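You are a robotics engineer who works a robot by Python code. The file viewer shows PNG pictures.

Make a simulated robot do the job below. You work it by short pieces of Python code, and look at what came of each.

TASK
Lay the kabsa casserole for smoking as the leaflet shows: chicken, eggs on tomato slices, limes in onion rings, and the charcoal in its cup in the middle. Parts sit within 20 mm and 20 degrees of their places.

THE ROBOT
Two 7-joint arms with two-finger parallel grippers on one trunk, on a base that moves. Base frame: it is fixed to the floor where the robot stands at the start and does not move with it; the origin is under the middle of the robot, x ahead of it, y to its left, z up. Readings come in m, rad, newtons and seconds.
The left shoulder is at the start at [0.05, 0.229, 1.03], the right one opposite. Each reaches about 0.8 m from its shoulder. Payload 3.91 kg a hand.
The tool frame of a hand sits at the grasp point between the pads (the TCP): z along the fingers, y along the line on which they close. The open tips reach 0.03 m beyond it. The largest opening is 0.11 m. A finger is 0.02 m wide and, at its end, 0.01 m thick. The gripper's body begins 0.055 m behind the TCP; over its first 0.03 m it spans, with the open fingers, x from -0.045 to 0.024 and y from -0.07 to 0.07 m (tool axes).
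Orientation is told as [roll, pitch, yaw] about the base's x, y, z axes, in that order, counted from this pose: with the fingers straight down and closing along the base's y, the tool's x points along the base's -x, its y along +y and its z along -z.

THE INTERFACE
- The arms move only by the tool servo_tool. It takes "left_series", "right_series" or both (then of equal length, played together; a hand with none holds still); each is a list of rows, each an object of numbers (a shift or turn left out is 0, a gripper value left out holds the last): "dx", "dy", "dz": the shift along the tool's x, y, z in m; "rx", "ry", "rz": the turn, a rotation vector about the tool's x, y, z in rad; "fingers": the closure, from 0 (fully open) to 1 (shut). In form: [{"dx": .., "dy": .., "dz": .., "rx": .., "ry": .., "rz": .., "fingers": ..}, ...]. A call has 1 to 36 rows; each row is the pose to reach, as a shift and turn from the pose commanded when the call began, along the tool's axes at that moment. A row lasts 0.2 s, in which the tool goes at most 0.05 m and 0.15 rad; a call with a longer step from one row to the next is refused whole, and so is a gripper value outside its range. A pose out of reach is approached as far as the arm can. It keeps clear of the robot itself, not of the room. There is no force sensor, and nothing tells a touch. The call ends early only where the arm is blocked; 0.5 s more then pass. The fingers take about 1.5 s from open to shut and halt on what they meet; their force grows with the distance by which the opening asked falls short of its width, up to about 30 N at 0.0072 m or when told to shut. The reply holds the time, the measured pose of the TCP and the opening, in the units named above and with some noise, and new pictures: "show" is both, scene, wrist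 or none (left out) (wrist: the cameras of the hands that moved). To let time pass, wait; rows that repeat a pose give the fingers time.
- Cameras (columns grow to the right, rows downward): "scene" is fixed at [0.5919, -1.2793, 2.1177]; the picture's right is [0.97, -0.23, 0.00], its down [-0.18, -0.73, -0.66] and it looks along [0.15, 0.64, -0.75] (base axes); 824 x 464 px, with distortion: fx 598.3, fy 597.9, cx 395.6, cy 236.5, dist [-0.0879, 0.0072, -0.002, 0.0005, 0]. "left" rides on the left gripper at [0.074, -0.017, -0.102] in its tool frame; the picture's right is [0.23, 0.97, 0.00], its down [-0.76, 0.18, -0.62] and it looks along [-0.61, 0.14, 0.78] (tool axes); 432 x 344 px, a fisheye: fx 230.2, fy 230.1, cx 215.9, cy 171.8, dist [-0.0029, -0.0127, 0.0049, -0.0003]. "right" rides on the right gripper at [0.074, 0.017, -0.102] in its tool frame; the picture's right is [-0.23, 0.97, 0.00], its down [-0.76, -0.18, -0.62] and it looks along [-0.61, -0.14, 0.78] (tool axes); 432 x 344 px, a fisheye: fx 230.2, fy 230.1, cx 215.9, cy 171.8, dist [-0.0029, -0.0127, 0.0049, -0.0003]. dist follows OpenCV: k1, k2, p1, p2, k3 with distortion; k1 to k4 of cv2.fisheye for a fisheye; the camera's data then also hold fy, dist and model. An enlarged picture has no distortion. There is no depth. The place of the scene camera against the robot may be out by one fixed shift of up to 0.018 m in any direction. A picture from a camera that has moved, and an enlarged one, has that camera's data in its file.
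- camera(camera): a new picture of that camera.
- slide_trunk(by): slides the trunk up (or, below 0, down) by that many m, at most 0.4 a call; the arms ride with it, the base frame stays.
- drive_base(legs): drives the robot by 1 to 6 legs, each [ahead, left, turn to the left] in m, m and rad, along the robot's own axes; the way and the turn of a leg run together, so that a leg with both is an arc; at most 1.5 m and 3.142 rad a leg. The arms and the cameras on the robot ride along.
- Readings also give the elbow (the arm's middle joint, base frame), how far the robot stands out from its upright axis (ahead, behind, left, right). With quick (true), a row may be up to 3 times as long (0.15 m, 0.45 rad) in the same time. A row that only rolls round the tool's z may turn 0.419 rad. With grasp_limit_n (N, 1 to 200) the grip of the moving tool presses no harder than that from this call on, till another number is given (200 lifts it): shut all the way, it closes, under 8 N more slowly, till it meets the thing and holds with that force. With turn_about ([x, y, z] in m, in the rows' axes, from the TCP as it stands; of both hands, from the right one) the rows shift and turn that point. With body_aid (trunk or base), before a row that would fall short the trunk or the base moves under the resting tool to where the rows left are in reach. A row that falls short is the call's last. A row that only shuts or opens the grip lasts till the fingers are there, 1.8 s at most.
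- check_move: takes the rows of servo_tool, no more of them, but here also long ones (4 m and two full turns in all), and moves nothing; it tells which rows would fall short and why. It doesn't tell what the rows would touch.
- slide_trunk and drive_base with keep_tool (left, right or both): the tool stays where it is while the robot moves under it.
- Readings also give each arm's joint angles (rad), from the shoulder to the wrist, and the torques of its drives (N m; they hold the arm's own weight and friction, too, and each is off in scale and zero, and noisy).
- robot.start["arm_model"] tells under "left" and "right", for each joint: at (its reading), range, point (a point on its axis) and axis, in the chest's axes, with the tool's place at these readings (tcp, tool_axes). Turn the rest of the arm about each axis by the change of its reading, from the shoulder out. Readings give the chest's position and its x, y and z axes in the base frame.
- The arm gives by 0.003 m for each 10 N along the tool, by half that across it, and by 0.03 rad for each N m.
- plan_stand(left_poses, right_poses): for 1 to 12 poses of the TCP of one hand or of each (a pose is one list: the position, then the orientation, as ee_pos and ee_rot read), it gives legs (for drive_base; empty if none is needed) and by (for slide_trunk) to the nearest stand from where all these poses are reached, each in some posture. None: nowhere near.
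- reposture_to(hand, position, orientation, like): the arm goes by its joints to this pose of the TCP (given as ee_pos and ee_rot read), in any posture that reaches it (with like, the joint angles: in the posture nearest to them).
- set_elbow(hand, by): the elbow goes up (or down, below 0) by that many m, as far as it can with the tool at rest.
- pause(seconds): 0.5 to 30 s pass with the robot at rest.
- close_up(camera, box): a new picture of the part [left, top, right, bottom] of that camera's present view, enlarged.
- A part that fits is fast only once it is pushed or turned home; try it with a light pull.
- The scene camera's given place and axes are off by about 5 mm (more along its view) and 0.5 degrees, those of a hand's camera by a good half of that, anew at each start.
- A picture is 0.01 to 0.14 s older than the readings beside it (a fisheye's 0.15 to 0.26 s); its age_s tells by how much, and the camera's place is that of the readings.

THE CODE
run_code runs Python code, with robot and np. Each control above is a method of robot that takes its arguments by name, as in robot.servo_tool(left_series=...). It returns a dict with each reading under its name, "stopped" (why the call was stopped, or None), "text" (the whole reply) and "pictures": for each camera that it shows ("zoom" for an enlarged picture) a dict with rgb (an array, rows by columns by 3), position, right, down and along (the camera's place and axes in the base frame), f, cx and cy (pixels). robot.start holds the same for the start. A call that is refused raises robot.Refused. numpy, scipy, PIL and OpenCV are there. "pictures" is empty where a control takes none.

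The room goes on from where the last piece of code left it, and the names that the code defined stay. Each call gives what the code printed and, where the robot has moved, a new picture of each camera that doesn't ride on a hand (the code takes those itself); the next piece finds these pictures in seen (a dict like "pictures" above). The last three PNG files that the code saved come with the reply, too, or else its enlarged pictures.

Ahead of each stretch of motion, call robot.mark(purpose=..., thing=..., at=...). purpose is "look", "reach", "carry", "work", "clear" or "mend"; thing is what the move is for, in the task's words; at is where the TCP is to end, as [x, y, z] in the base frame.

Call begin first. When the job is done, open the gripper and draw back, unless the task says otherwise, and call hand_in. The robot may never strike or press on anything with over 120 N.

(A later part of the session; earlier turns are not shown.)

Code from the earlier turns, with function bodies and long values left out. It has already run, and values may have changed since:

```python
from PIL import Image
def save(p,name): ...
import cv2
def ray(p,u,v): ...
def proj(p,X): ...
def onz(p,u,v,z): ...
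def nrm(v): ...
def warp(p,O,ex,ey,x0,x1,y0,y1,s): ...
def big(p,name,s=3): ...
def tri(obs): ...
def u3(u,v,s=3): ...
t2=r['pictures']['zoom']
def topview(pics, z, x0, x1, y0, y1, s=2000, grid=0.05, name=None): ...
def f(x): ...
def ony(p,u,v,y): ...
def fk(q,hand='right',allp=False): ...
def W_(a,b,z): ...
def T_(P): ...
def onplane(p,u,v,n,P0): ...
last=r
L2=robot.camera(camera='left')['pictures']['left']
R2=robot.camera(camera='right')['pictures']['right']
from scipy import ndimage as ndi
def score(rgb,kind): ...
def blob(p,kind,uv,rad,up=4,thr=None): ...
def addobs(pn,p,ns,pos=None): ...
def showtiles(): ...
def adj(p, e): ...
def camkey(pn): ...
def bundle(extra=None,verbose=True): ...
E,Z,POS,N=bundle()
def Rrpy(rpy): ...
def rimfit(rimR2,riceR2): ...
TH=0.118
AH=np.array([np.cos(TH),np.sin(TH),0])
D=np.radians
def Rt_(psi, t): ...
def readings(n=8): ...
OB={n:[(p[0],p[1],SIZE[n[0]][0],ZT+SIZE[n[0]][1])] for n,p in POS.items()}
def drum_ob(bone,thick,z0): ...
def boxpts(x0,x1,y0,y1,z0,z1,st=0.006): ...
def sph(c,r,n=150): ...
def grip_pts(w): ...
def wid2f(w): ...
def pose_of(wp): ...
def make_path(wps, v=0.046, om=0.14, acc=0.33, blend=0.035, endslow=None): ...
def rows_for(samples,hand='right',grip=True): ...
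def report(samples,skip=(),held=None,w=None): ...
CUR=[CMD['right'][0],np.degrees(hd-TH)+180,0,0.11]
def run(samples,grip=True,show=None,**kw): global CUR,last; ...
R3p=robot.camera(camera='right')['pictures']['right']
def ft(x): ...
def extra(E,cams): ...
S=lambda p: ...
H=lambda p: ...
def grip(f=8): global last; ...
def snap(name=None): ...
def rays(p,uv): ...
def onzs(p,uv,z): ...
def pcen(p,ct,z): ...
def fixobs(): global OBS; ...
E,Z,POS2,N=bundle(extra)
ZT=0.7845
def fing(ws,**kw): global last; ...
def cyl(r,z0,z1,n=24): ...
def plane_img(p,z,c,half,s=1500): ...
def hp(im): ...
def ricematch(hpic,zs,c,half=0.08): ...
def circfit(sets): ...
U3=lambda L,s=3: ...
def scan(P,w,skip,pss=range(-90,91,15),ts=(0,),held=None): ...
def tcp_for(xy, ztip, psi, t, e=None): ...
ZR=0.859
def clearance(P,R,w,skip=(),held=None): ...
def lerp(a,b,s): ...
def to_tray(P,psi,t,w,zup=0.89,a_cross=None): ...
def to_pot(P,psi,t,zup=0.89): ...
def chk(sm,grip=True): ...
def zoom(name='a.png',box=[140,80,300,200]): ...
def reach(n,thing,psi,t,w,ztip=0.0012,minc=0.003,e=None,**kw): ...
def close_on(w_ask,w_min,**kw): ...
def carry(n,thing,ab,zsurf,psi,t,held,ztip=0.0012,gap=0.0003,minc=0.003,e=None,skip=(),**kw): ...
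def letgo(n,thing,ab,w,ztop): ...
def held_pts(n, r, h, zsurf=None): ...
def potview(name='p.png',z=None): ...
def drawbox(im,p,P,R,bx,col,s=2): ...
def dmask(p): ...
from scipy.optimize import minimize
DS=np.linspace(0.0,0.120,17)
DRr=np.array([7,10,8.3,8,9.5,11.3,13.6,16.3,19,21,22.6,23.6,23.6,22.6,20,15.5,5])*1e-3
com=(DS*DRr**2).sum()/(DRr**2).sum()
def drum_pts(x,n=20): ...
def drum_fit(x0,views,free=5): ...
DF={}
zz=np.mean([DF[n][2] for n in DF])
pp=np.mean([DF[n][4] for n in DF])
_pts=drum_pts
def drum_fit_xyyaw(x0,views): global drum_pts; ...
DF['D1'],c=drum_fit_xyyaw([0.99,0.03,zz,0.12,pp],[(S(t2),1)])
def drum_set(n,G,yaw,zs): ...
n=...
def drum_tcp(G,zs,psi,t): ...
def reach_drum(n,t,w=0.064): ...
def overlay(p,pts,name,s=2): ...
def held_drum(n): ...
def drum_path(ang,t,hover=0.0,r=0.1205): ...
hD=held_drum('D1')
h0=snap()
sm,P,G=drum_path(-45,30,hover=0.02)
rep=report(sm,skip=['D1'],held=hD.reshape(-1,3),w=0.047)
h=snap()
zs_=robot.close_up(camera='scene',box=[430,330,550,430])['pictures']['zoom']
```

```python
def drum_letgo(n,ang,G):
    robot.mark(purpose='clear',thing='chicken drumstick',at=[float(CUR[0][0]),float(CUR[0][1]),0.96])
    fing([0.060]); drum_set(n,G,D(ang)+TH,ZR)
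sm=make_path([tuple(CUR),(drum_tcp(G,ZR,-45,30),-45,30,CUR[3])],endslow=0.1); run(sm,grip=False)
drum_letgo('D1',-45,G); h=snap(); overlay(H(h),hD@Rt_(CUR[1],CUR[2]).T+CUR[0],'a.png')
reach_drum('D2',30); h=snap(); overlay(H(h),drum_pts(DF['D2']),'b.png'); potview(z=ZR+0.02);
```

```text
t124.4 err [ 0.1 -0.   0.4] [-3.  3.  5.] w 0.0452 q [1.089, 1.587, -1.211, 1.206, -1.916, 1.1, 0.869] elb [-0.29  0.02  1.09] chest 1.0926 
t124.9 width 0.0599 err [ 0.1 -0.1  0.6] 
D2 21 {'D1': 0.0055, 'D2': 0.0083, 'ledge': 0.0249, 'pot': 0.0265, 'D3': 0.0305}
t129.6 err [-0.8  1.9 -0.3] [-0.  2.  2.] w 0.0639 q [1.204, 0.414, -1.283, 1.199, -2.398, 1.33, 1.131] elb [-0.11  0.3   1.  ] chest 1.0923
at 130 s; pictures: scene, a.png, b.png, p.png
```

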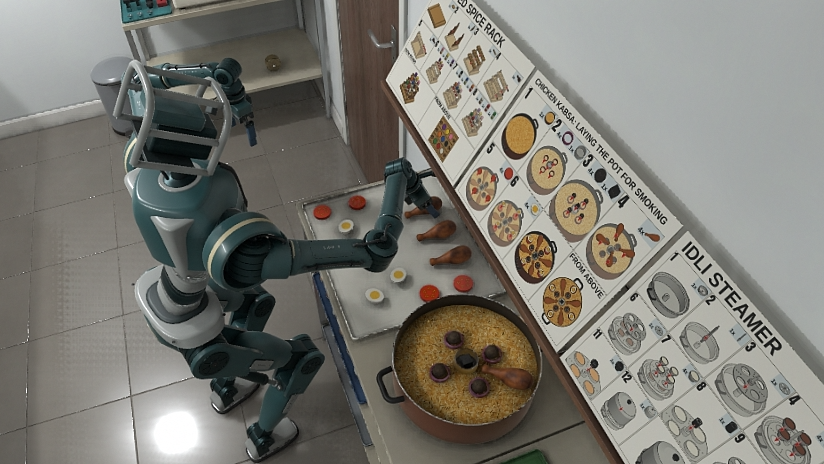

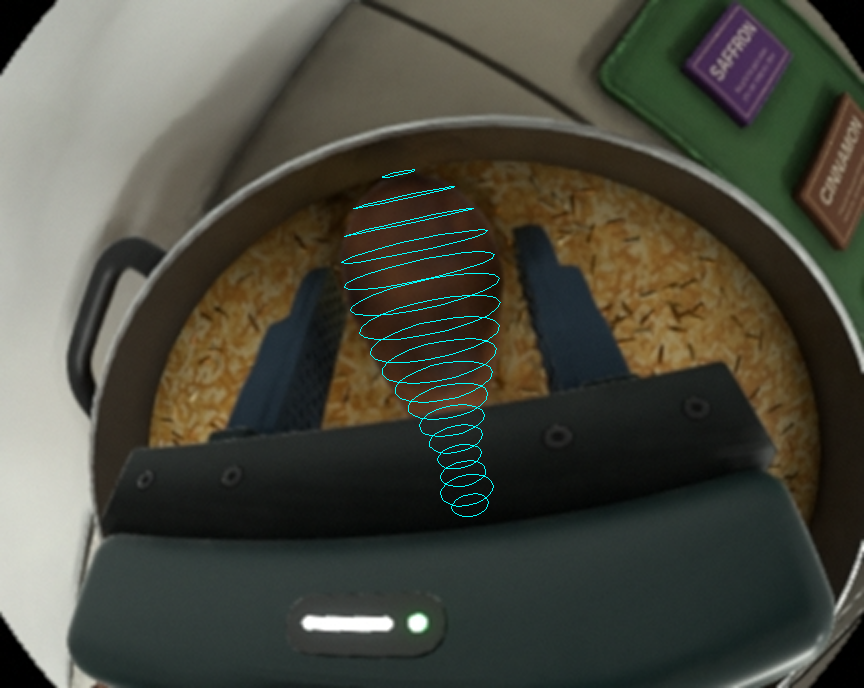

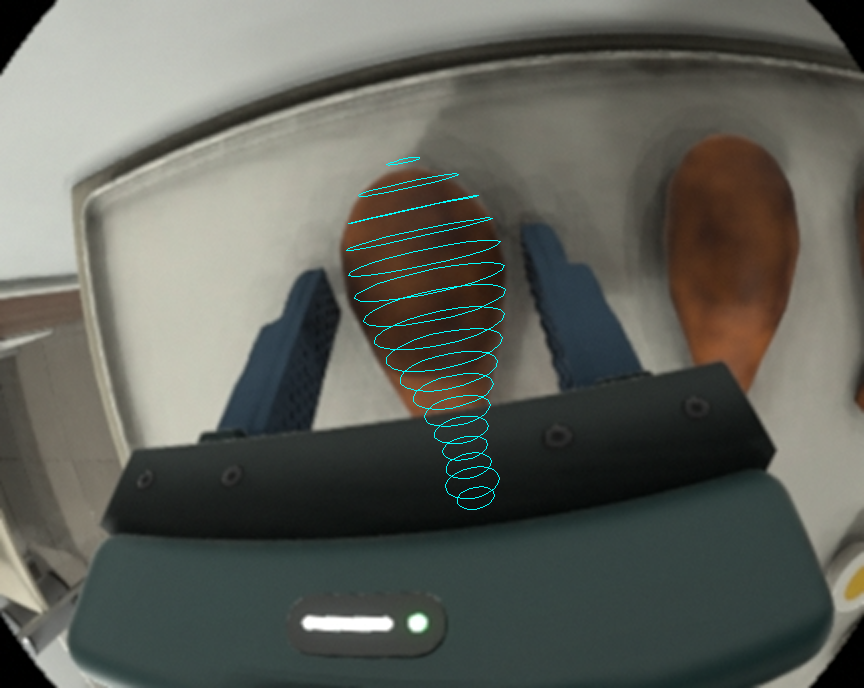

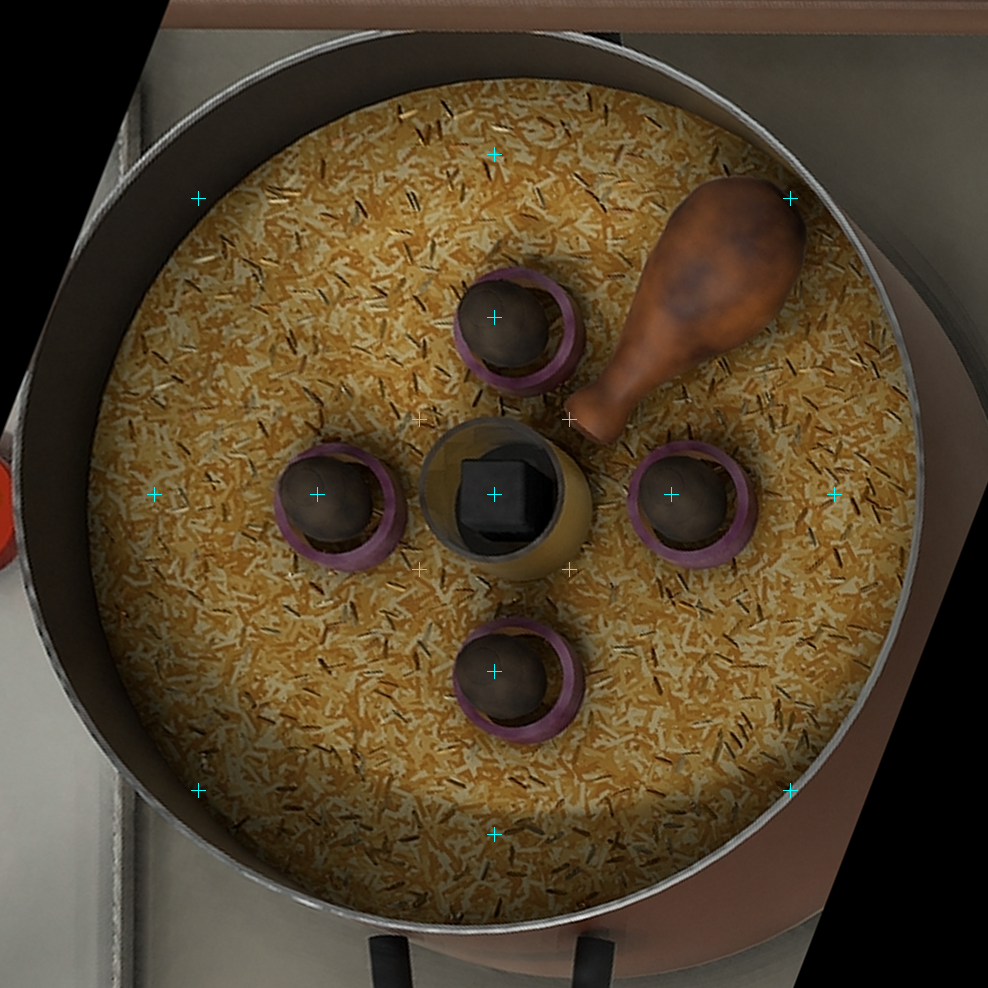

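```python
def do_drum(n,ang,t):
    hD=held_drum(n)
    sm,P,G=drum_path(ang,t); rep=report(sm,skip=[n],held=hD.reshape(-1,3),w=0.047); print(len(sm),rep); chk(sm,False); assert min(rep.values())>0.003
    close_on(0.039,0.042,grasp_limit_n=15)
    robot.mark(purpose='carry',thing='chicken drumstick',at=[float(x) for x in P])
    run(sm,grip=False); assert last['right_width']>0.042
    drum_letgo(n,ang,G); h=snap(); overlay(H(h),hD@Rt_(CUR[1],CUR[2]).T+CUR[0],'a.png')
do_drum('D2',45,30)
```

```text
17 {'pot': 0.0092, 'C': 0.0104, 'R4': 0.0146, 'R1': 0.0146, 'K': 0.0211}
t130.8 width 0.0455 err [-0.6  1.5 -0.3] 
t134.7 err [-1.1  0.4  1.3] [ 2.  0. -1.] w 0.0449 q [1.028, 1.597, -1.148, 1.307, -1.141, 1.077, -0.836] elb [-0.29  0.01  1.09] chest 1.0922 
t135.2 width 0.0601 err [-1.   0.3  1.2]
at 135 s; pictures: scene, a.png
```

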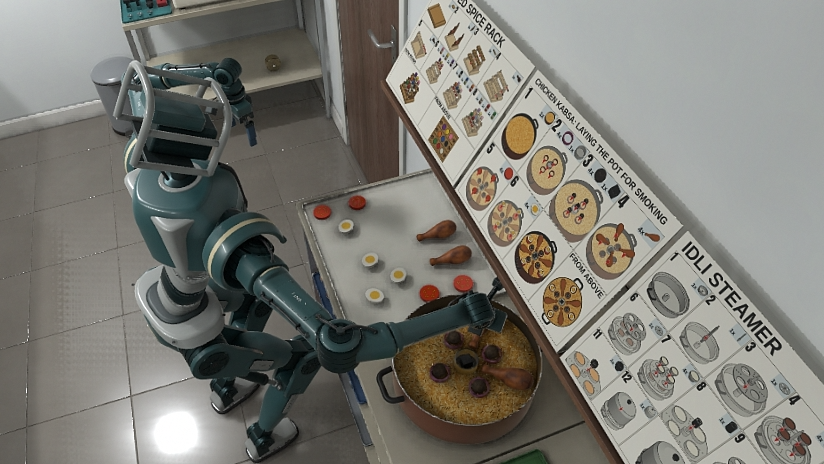

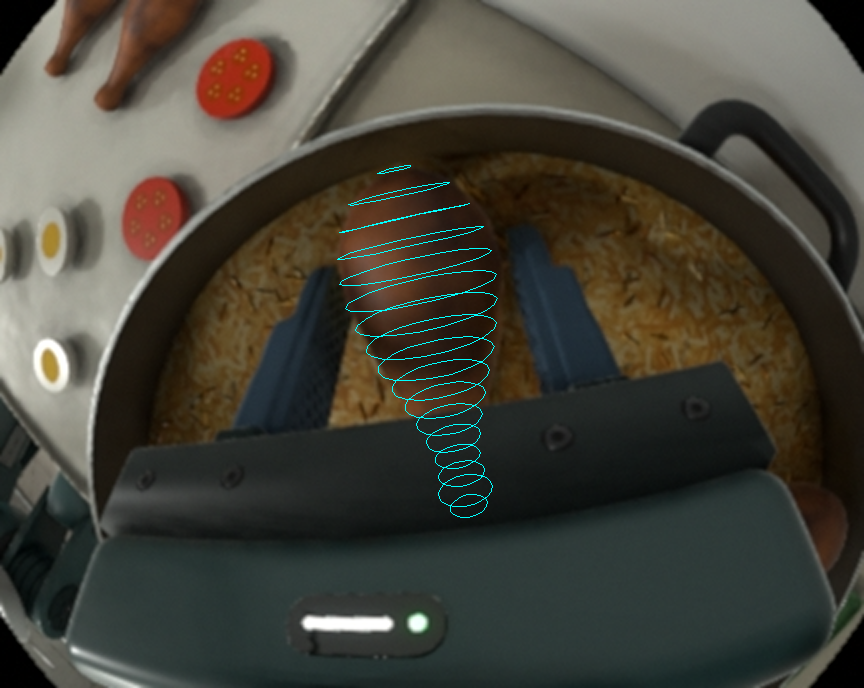

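```python
def reach_drum(n,t,w=0.064,go=True):
    psi=np.degrees(DF[n][3]-TH); P=drum_tcp(DF[n],ZT,psi,t); g=T_(P); c=T_(CUR[0]); w0=CUR[3]
    wps=[tuple(CUR),(W_(c[0],c[1],0.96),CUR[1],CUR[2],w0,0.025),(W_(min(c[0],0.02),0.235,0.96),lerp(CUR[1],psi,.6),max(CUR[2]-4,t),w,0.05),(W_(g[0]-0.02,g[1],0.895),psi,t,w,0.04),(P,psi,t,w)]
    sm=make_path(wps,endslow=0.16); rep=report(sm); print(n,len(sm),rep); chk(sm); assert min(rep.values())>0.003
    if go:
        robot.mark(purpose='reach',thing='chicken drumstick',at=[float(x) for x in P]); run(sm)
reach_drum('D3',10,go=False)
```

```text
D3 15 {'D2': 0.0041, 'D3': 0.0076, 'wall': 0.0192, 'pot': 0.0264, 'ledge': 0.0288}
at 135 s; pictures: scene
```

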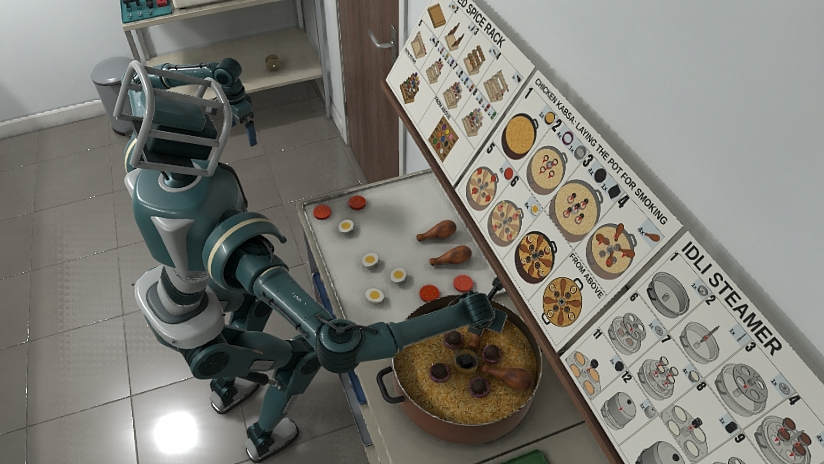

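```python
reach_drum('D3',10); h=snap(); overlay(H(h),drum_pts(DF['D3']),'b.png'); potview(z=ZR+0.02)
hD=held_drum('D3'); sm,P,G=drum_path(135,10); print(len(sm),report(sm,skip=['D3'],held=hD.reshape(-1,3),w=0.047)); chk(sm,False)
```

```text
D3 15 {'D2': 0.0041, 'D3': 0.0076, 'wall': 0.0192, 'pot': 0.0264, 'ledge': 0.0288}
t138.7 err [-0.2  0.5 -1.4] [ 1. -0.  2.] w 0.0641 q [1.216, 0.564, -1.185, 1.07, -2.056, 1.475, 0.871] elb [-0.11  0.25  1.01] chest 1.0976 
24 {'pot': 0.0092, 'C': 0.0113, 'R4': 0.0146, 'R2': 0.0146, 'wall': 0.0198}
at 139 s; pictures: scene, b.png, p.png
```

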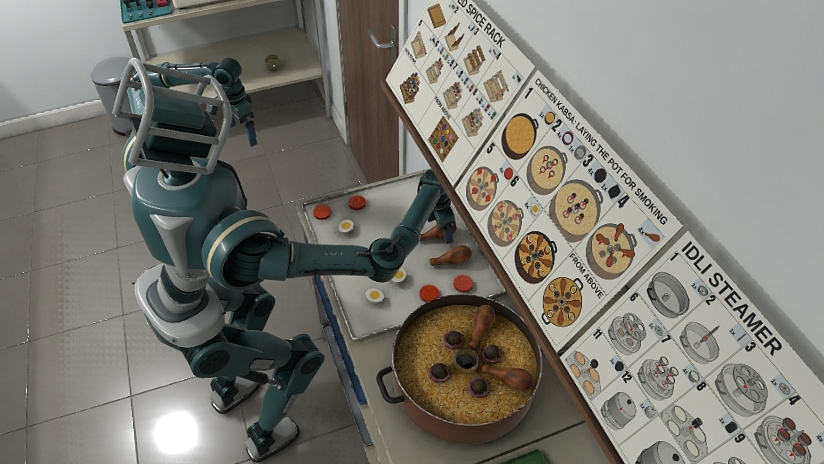

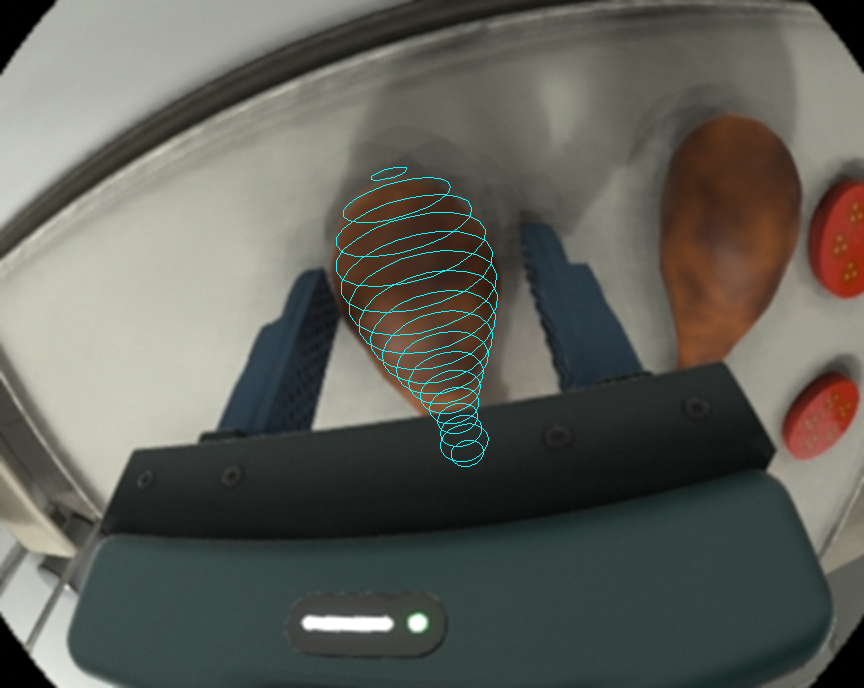

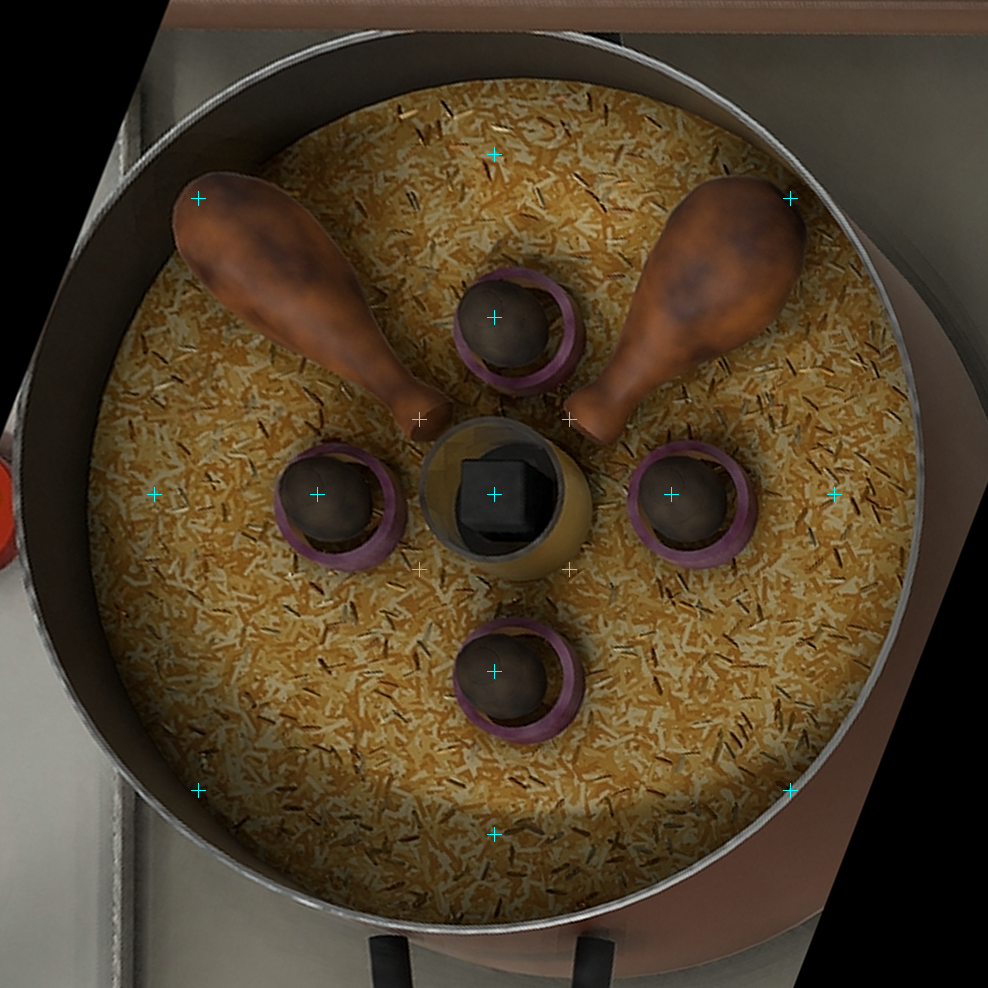

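```python
do_drum('D3',135,10)
def reach_drum(n,t,w=0.064,go=True):
    psi=np.degrees(DF[n][3]-TH); P=drum_tcp(DF[n],ZT,psi,t); g=T_(P); c=T_(CUR[0]); w0=CUR[3]
    wps=[tuple(CUR),(W_(c[0],c[1],0.962),CUR[1],CUR[2],w0,0.02),(W_(-0.04,0.24,0.96),lerp(CUR[1],psi,.5),t,w,0.05),(W_(g[0]-0.03,g[1],0.895),psi,t,w,0.035),(W_(g[0],g[1],0.87),psi,t,w,0.02),(P,psi,t,w)]
    sm=make_path(wps,endslow=0.16); rep=report(sm); print(n,len(sm),rep); chk(sm); assert min(rep.values())>0.003
    if go:
        robot.mark(purpose='reach',thing='chicken drumstick',at=[float(x) for x in P]); run(sm)
reach_drum('D4',8,go=False)
```

```text
24 {'pot': 0.0092, 'C': 0.0113, 'R4': 0.0146, 'R2': 0.0146, 'wall': 0.0198}
t139.9 width 0.0453 err [ 0.9 -1.   0.1] 
t145.2 err [-2.5  0.9 -1.2] [-1.  0. -3.] w 0.0449 q [1.093, 1.841, -1.255, 1.761, -1.321, 1.487, -2.086] elb [-0.35 -0.01  1.13] chest 1.0956 
t145.7 width 0.0603 err [-2.5  0.9 -1.2] 
D4 24 {'D3': 0.0049, 'D4': 0.0081, 'T3': 0.0176, 'wall': 0.0184, 'pot': 0.0277}
at 146 s; pictures: scene, a.png
```

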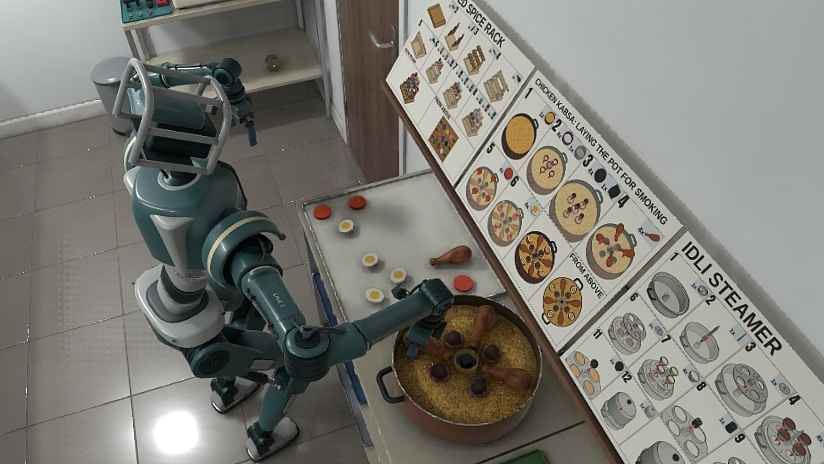

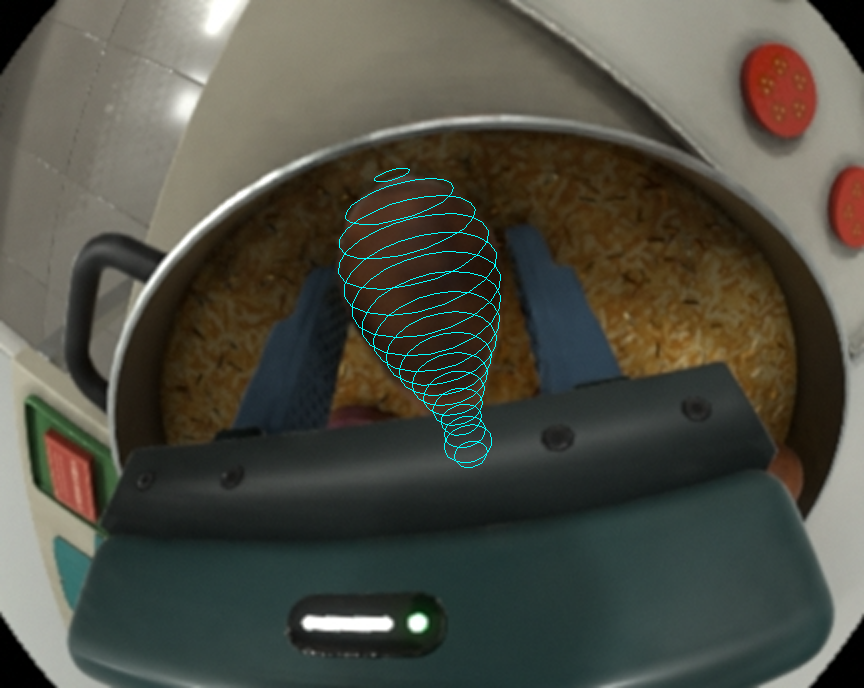

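```python
reach_drum('D4',8); h=snap(); overlay(H(h),drum_pts(DF['D4']),'b.png'); potview(z=ZR+0.02)
hD=held_drum('D4'); sm,P,G=drum_path(-135,8); print(len(sm),report(sm,skip=['D4'],held=hD.reshape(-1,3),w=0.047)); chk(sm,False)
```

```text
D4 24 {'D3': 0.0049, 'D4': 0.0081, 'T3': 0.0176, 'wall': 0.0184, 'pot': 0.0277}
t150.9 err [ 0.3  0.5 -0.4] [-3. -4.  1.] w 0.0641 q [1.147, 0.782, -1.112, 1.161, -2.007, 1.492, 0.82] elb [-0.13  0.18  1.02] chest 1.099 
22 {'pot': 0.0092, 'C': 0.0112, 'R3': 0.0146, 'R2': 0.0146, 'wall': 0.019}
at 151 s; pictures: scene, b.png, p.png
```

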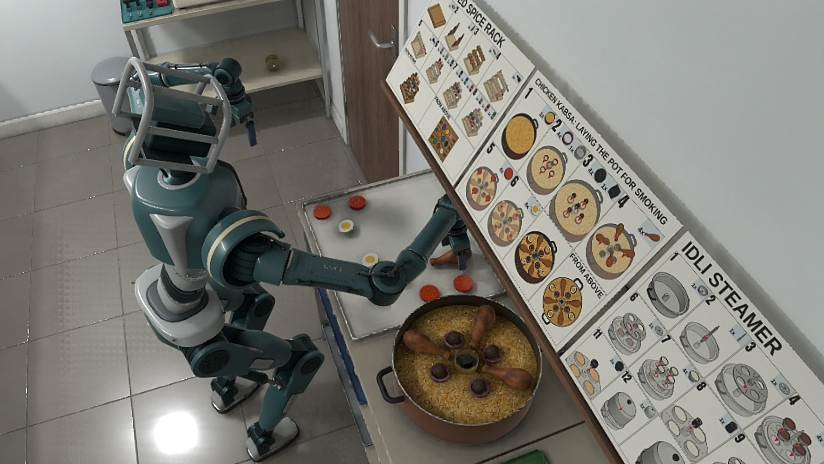

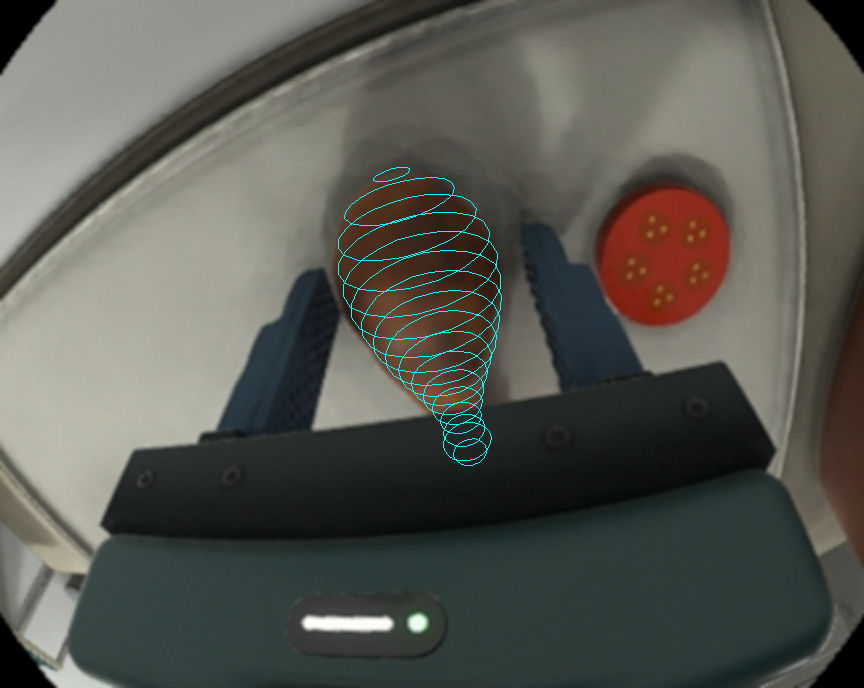

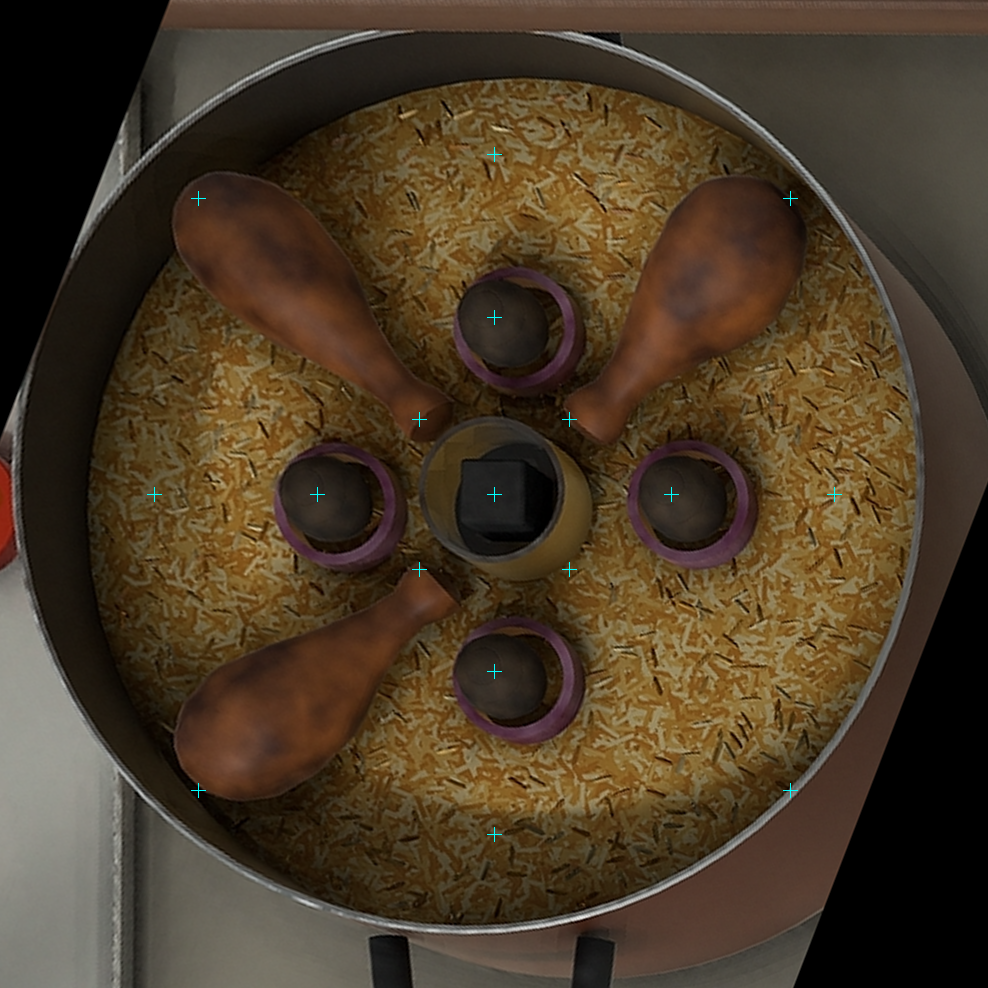

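```python
do_drum('D4',-135,8)
for n,t in [('T4',12),('T3',20),('T1',0),('T2',0)]:
    print(n,T_(POS[n]).round(3)); scan(lambda ps,t:tcp_for(POS[n],ZT+0.0015,ps,t),0.065,[n],pss=range(-105,106,15),ts=(t,))
for nm,ab,t,pss in [('right',(0,-.1307),12,range(-120,-44,15)),('far',(.1307,0),20,range(-45,46,15)),('near',(-.1307,0),0,range(-45,46,15)),('left',(0,.1307),0,range(45,121,15))]:
    print(nm); scan(lambda ps,t:tcp_for(W_(*ab,0),ZR+0.0015,ps,t),0.063,[],pss=pss,ts=(t,))
```

```text
22 {'pot': 0.0092, 'C': 0.0112, 'R3': 0.0146, 'R2': 0.0146, 'wall': 0.019}
t152.3 width 0.0453 err [ 0.3  0.2 -0.4] 
t157.1 err [ 0.8 -0.7  0.1] [2. 3. 3.] w 0.045 q [1.051, 1.859, -1.297, 1.354, -1.492, 1.466, 2.225] elb [-0.35 -0.    1.14] chest 1.0991 
t157.9 width 0.0605 err [ 0.6 -0.8  0.2] 
T4 [0.022 0.263 0.788]
t 12 -105:T3 30 | -90:pot 31 | -75:pot 30 | -60:pot 32 | -45:tray 25 | -30:tray 21 | -15:tray 19 | 0:tray 21 | 15:pot 13 | 30:pot 8 | 45:pot 11 | 60:pot 11 | 75:pot 14 | 90:pot 17 | 105:pot 12
T3 [0.123 0.261 0.788]
t 20 -105:T4 30 | -90:T4 32 | -75:T4 29 | -60:tray 31 | -45:tray 23 | -30:tray 19 | -15:tray 18 | 0:tray 19 | 15:tray 18 | 30:tray 19 | 45:pot 19 | 60:pot 23 | 75:pot 20 | 90:pot 19 | 105:pot 22
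T1 [-0.164  0.662  0.788]
t 0 -105:tray 0 | -90:tray 1 | -75:tray 0 | -60:tray 1 | -45:tray 6 | -30:tray 7 | -15:tray 5 | 0:tray 6 | 15:tray 5 | 30:tray 7 | 45:tray 6 | 60:tray 1 | 75:tray 0 | 90:tray 1 | 105:tray 0
T2 [-0.05   0.662  0.788]
t 0 -105:tray 28 | -90:tray 39 | -75:tray 28 | -60:tray 19 | -45:tray 12 | -30:tray 7 | -15:tray 5 | 0:tray 6 | 15:tray 5 | 30:tray 7 | 45:tray 12 | 60:tray 19 | 75:tray 28 | 90:tray 39 | 105:tray 28
right
t 12 -120:pot 5 | -105:pot 13 | -90:pot 22 | -75:pot 13 | -60:pot 5 | -45:pot -2
far
t 20 -45:pot -0 | -30:pot 5 | -15:pot 13 | 0:D2 18 | 15:pot 13 | 30:pot 5 | 45:pot -0
near
t 0 -45:pot -1 | -30:pot 2 | -15:pot 11 | 0:pot 21 | 15:pot 11 | 30:pot 2 | 45:pot -1
left
t 0 45:pot -1 | 60:pot 2 | 75:pot 11 | 90:pot 21 | 105:pot 11 | 120:pot 2
at 158 s; pictures: scene, a.png
```

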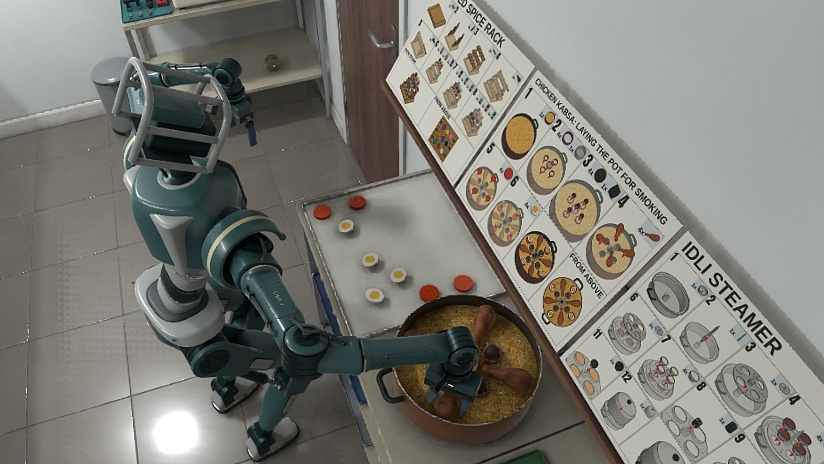

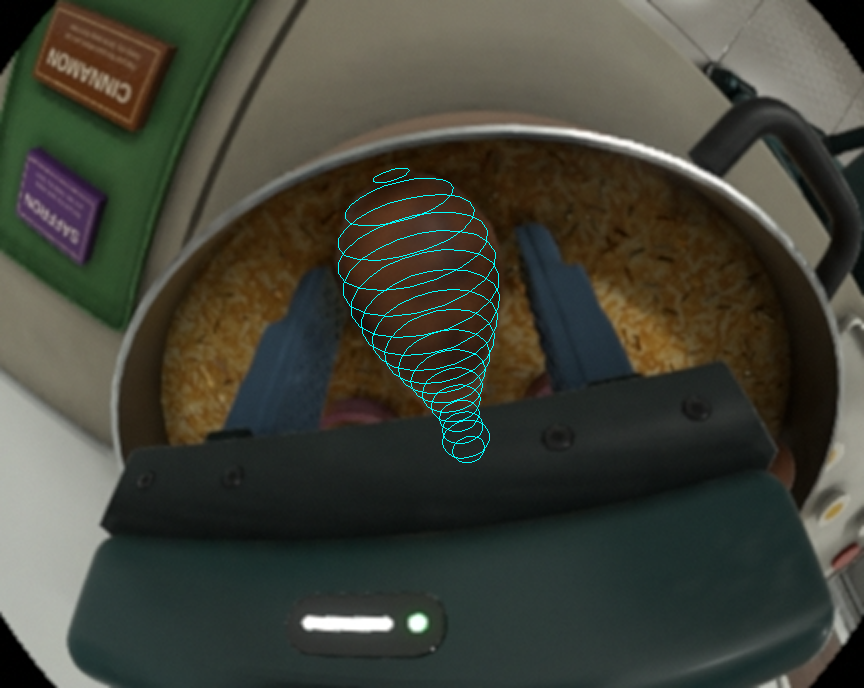

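```python
def a_max(psi,t,z,cl=0.02):
    off=-0.19*Rt_(psi,t)[:,2]; dz=1.19-(z+off[2]); rr=0.042+cl
    return 9 if dz>=rr else 0.02-np.sqrt(rr*rr-max(dz,0)**2)-off@AH
def transit(P,psi,t,w=None,zc=0.96,zlow=0.89):
    c=T_(CUR[0]); g=T_(P); w0=CUR[3]; w=w0 if w is None else w; p0,t0=CUR[1],CUR[2]
    out=np.hypot(*c[:2])<0.17     # leaving the pot
    (I,Ip,It,Iw),(O,Op,Ot,Ow)=((c,p0,t0,w0),(g,psi,t,w)) if out else ((g,psi,t,w),(c,p0,t0,w0))
    L=[(W_(*I),Ip,It,Iw)]
    am=a_max(Ip,It,zc)
    if I[0]<=am: L.append((W_(I[0],I[1],zc),Ip,It,Iw,0.025)); a1=I[0]
    else:
        L.append((W_(I[0],I[1],0.94),Ip,It,Iw,0.02)); a1=am
        L.append((W_(am,I[1]+0.02,zc),Ip,It,Iw,0.02))
    if O[1]>0.33:
        s=np.clip((0.245-I[1])/(O[1]-I[1]),0.3,0.7); pm,tm=lerp(Ip,Op,s),lerp(It,Ot,s)
        L.append((W_(min(lerp(a1,O[0],s),a_max(pm,tm,zc)),0.245,zc),pm,tm,Ow,0.04))
        L.append((W_(O[0],O[1],zlow),Op,Ot,Ow,0.04))
    else:
        am2=a_max(Op,Ot,zc)
        if O[0]<=am2: L.append((W_(O[0],O[1],zc),Op,Ot,Ow,0.04))
        else:
            L.append((W_(am2,O[1]-0.01,zc),Op,Ot,Ow,0.03)); L.append((W_(O[0],O[1],0.91),Op,Ot,Ow,0.03))
    L.append((W_(*O),Op,Ot,Ow))
    return make_path(L if out else L[::-1],endslow=0.16)
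def to_tray(P,psi,t,w,**kw): return transit(P,psi,t,w,**kw)
def to_pot(P,psi,t,**kw): return transit(P,psi,t,None,**kw)
reach('T4','tomato slice',-85,12,0.066,ztip=0.0015); zoom('b.png'); potview(z=ZR+0.02);
```

```text
T4 16 {'D4': 0.0052, 'T4': 0.0065, 'D3': 0.0217, 'ledge': 0.0221, 'pot': 0.0266}
t161.6 err [-1.5 -0.9 -0.1] [-2. -3.  3.] w 0.0654 q [1.026, 1.134, -1.157, 1.7, -1.951, 1.663, 2.36] elb [-0.19  0.09  1.02] chest 1.0935
at 162 s; pictures: scene, b.png, p.png
```

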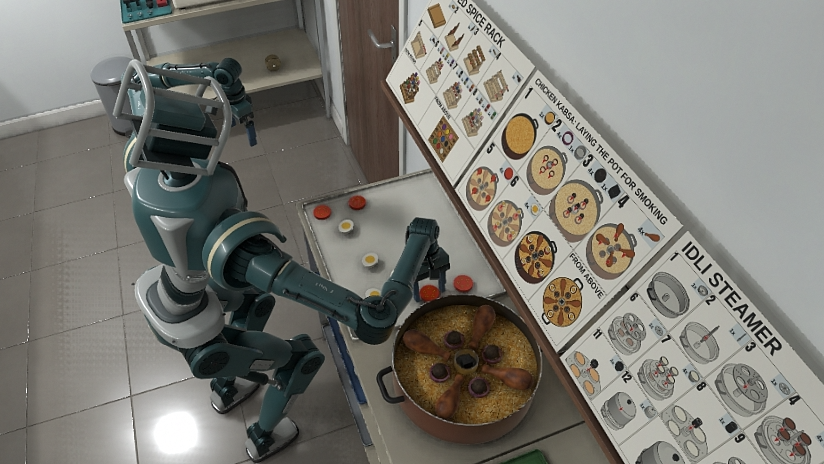

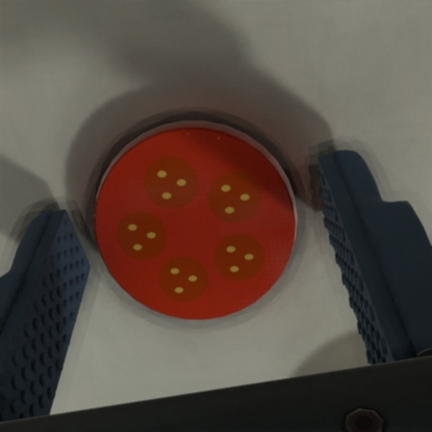

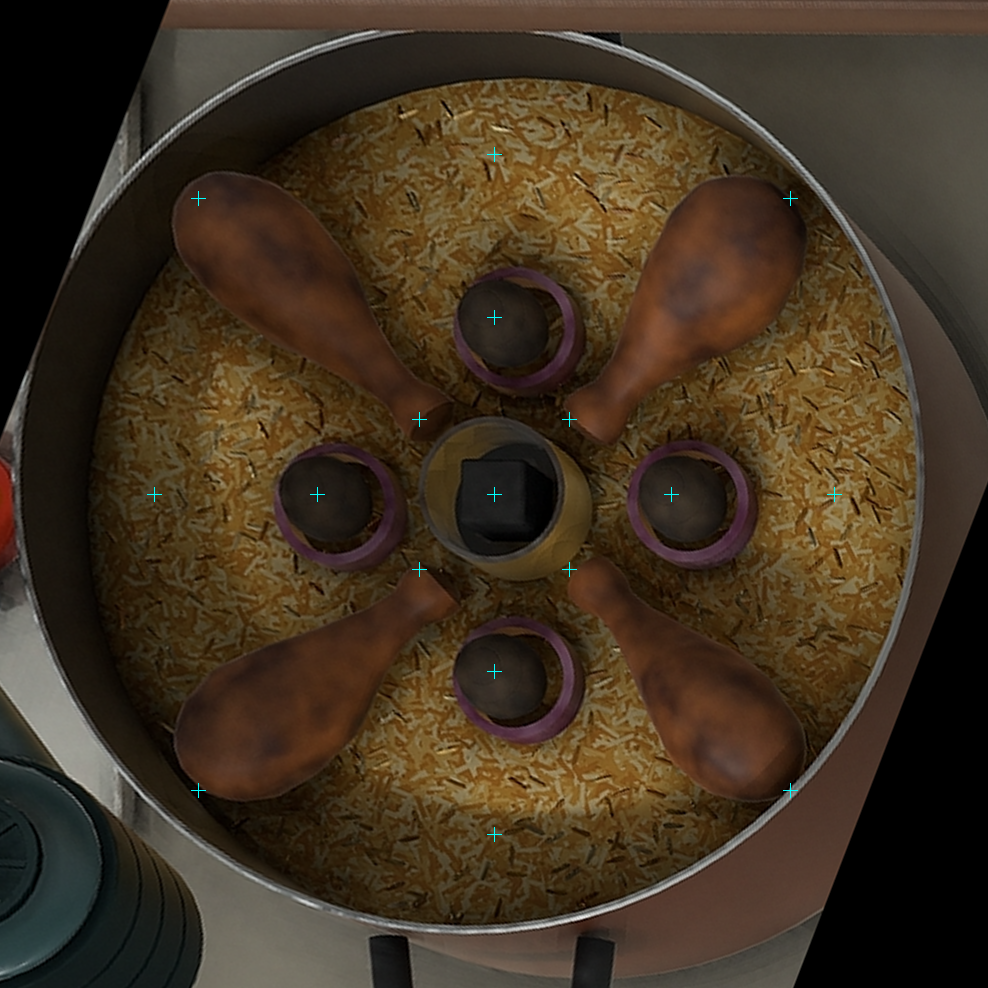

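```python
RT=0.1307
def do_tom(n,ab,psi,t,nm='a.png'):
    hd_=held_pts(n,0.0265,0.009)
    w=close_on(0.0495,0.0502,grasp_limit_n=8)
    carry(n,'tomato slice',ab,ZR,psi,t,hd_,ztip=0.0015,gap=0); assert last['right_width']>0.0502
    letgo(n,'tomato slice',ab,0.064,ZR+0.009); return zoom(nm)
do_tom('T4',(0,-RT),-88,12)
reach('T3','tomato slice',-15,20,0.066,ztip=0.0015); zoom('b.png');
```

```text
t163.1 width 0.0506 err [-0.8 -0.4  0.3] 
T4 17 {'R3': 0.0129, 'pot': 0.0129, 'L3': 0.0198, 'ledge': 0.0202, 'D4': 0.0211}
t166.9 err [-0.8  1.7 -0.6] [-0.  3. -1.] w 0.0498 q [0.984, 1.588, -1.073, 0.962, -1.712, 1.445, 1.283] elb [-0.28  0.02  1.1 ] chest 1.0951 
Traceback (most recent call last):
  File "code61", line 8, in <module>
    do_tom('T4',(0,-RT),-88,12)
    ~~~~~~^^^^^^^^^^^^^^^^^^^^^
  File "code61", line 6, in do_tom
    carry(n,'tomato slice',ab,ZR,psi,t,hd_,ztip=0.0015,gap=0); assert last['right_width']>0.0502
                                                                      ^^^^^^^^^^^^^^^^^^^^^^^^^^
AssertionError
at 167 s; pictures: scene
```

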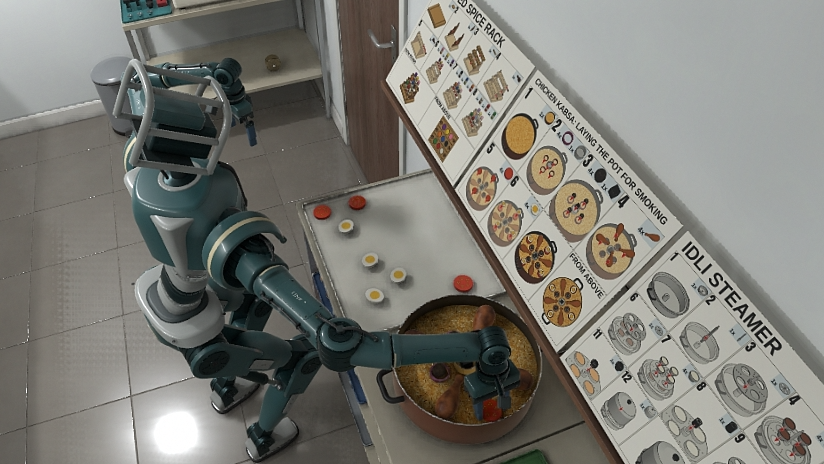

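```python
zoom('a.png'); r=robot.close_up(camera='scene',box=[455,375,535,435]); save(r['pictures']['zoom'],'b.png')
```

```text
at 167 s; pictures: a.png, b.png
```

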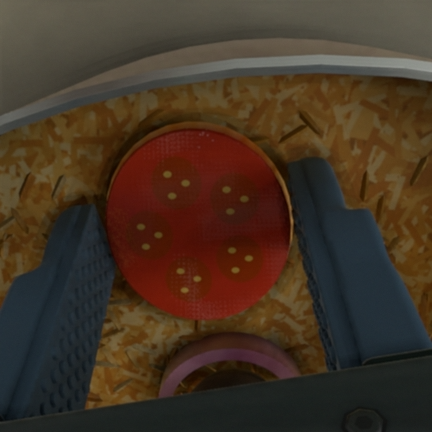

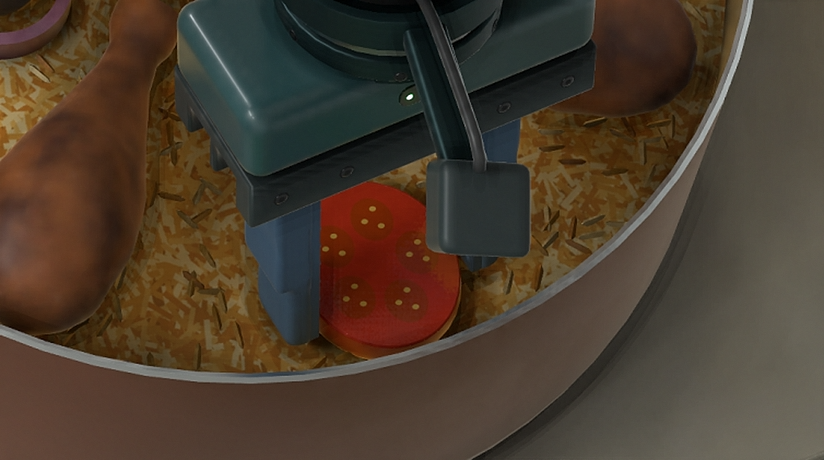

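```python
letgo('T4','tomato slice',(0,-RT),0.064,ZR+0.009); zoom('a.png'); r=robot.close_up(camera='scene',box=[455,375,535,435]); save(r['pictures']['zoom'],'b.png')
```

```text
t167.5 width 0.0638 err [-0.6  1.9 -0.6]
at 168 s; pictures: scene, a.png, b.png
```

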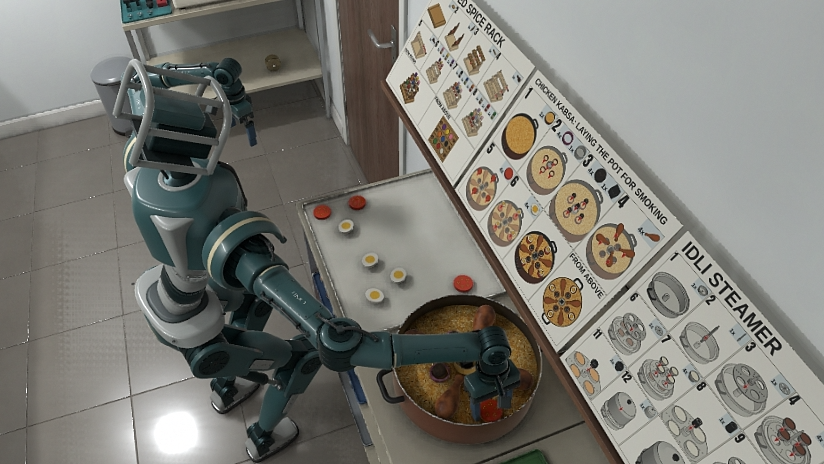

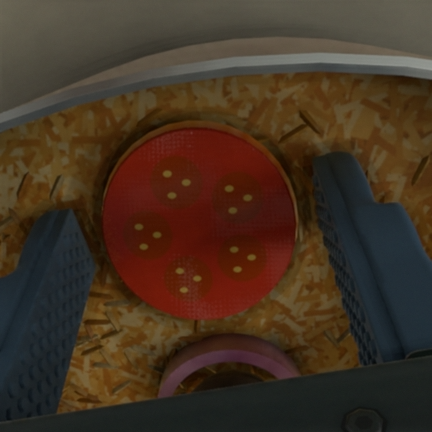

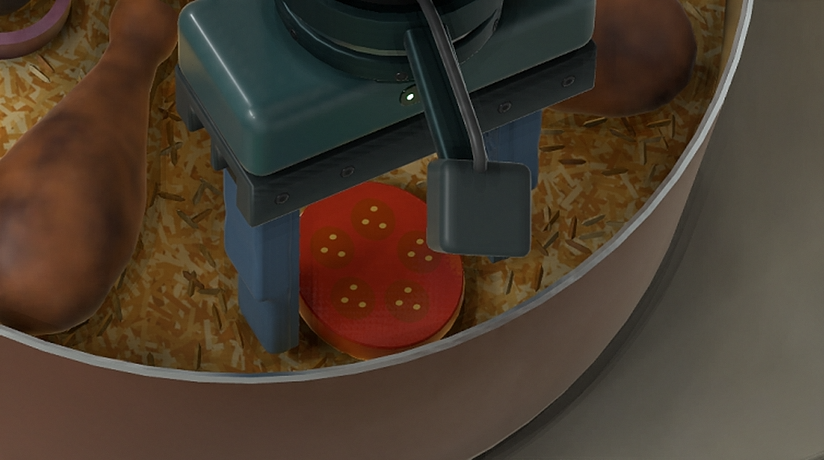

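```python
def holding(kind):
    p_=snap(); c=p_['rgb'][132:146,206:220].astype(float)+1
    s=score(c,kind).mean(); print('holding',kind,round(s,2)); return s
def do_tom(n,ab,psi,t,nm='a.png'):
    hd_=held_pts(n,0.0265,0.009)
    w=close_on(0.0492,0.0495,grasp_limit_n=8)
    carry(n,'tomato slice',ab,ZR,psi,t,hd_,ztip=0.0015,gap=0); assert holding('T')>0.4
    letgo(n,'tomato slice',ab,0.064,ZR+0.009); return zoom(nm)
holding('T')
reach('T3','tomato slice',-15,20,0.066,ztip=0.0015); zoom('b.png');
```

```text
holding T 0.61
T3 18 {'T4': 0.0062, 'T3': 0.0065, 'tray': 0.0171, 'D4': 0.0184, 'ledge': 0.0192}
t171.5 err [-1.4  0.8 -0. ] [-3.  6. -0.] w 0.0655 q [0.997, 1.091, -1.105, 1.513, -2.119, 1.323, 1.035] elb [-0.18  0.1   1.02] chest 1.0991
at 172 s; pictures: scene, b.png
```

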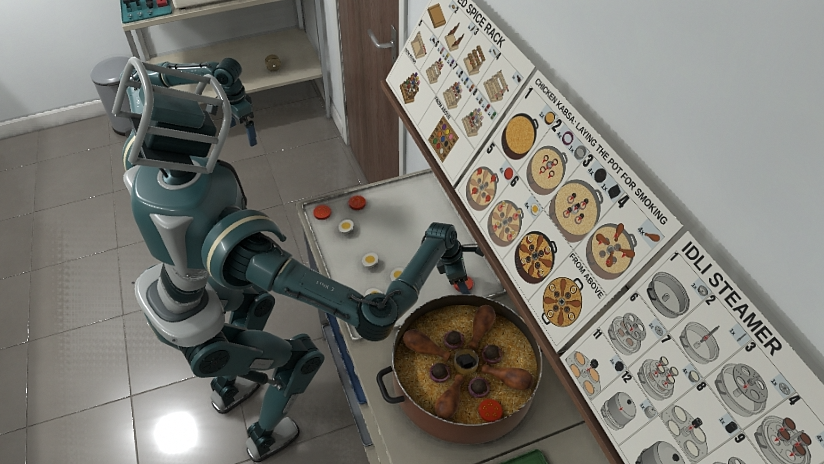

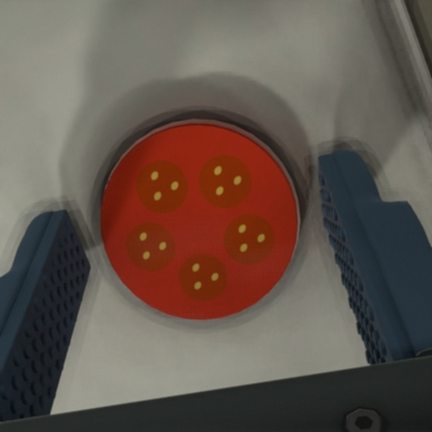

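```python
do_tom('T3',(RT,0),0,20)
reach('T1','tomato slice',30,0,0.065,ztip=0.0015); zoom('b.png');
```

```text
t172.9 width 0.0517 err [-1.5  0.8 -0.1] 
T3 15 {'pot': 0.013, 'R1': 0.013, 'ledge': 0.0172, 'D2': 0.0172, 'L2': 0.0189}
t176.3 err [-0.5 -0.   1. ] [ 4. -0.  2.] w 0.0494 q [1.005, 1.401, -0.951, 1.014, -1.653, 1.223, -0.068] elb [-0.24  0.04  1.07] chest 1.0988 
holding T 0.15
Traceback (most recent call last):
  File "code65", line 2, in <module>
    do_tom('T3',(RT,0),0,20)
    ~~~~~~^^^^^^^^^^^^^^^^^^
  File "code64", line 8, in do_tom
    carry(n,'tomato slice',ab,ZR,psi,t,hd_,ztip=0.0015,gap=0); assert holding('T')>0.4
                                                                      ^^^^^^^^^^^^^^^^
AssertionError
at 176 s; pictures: scene
```

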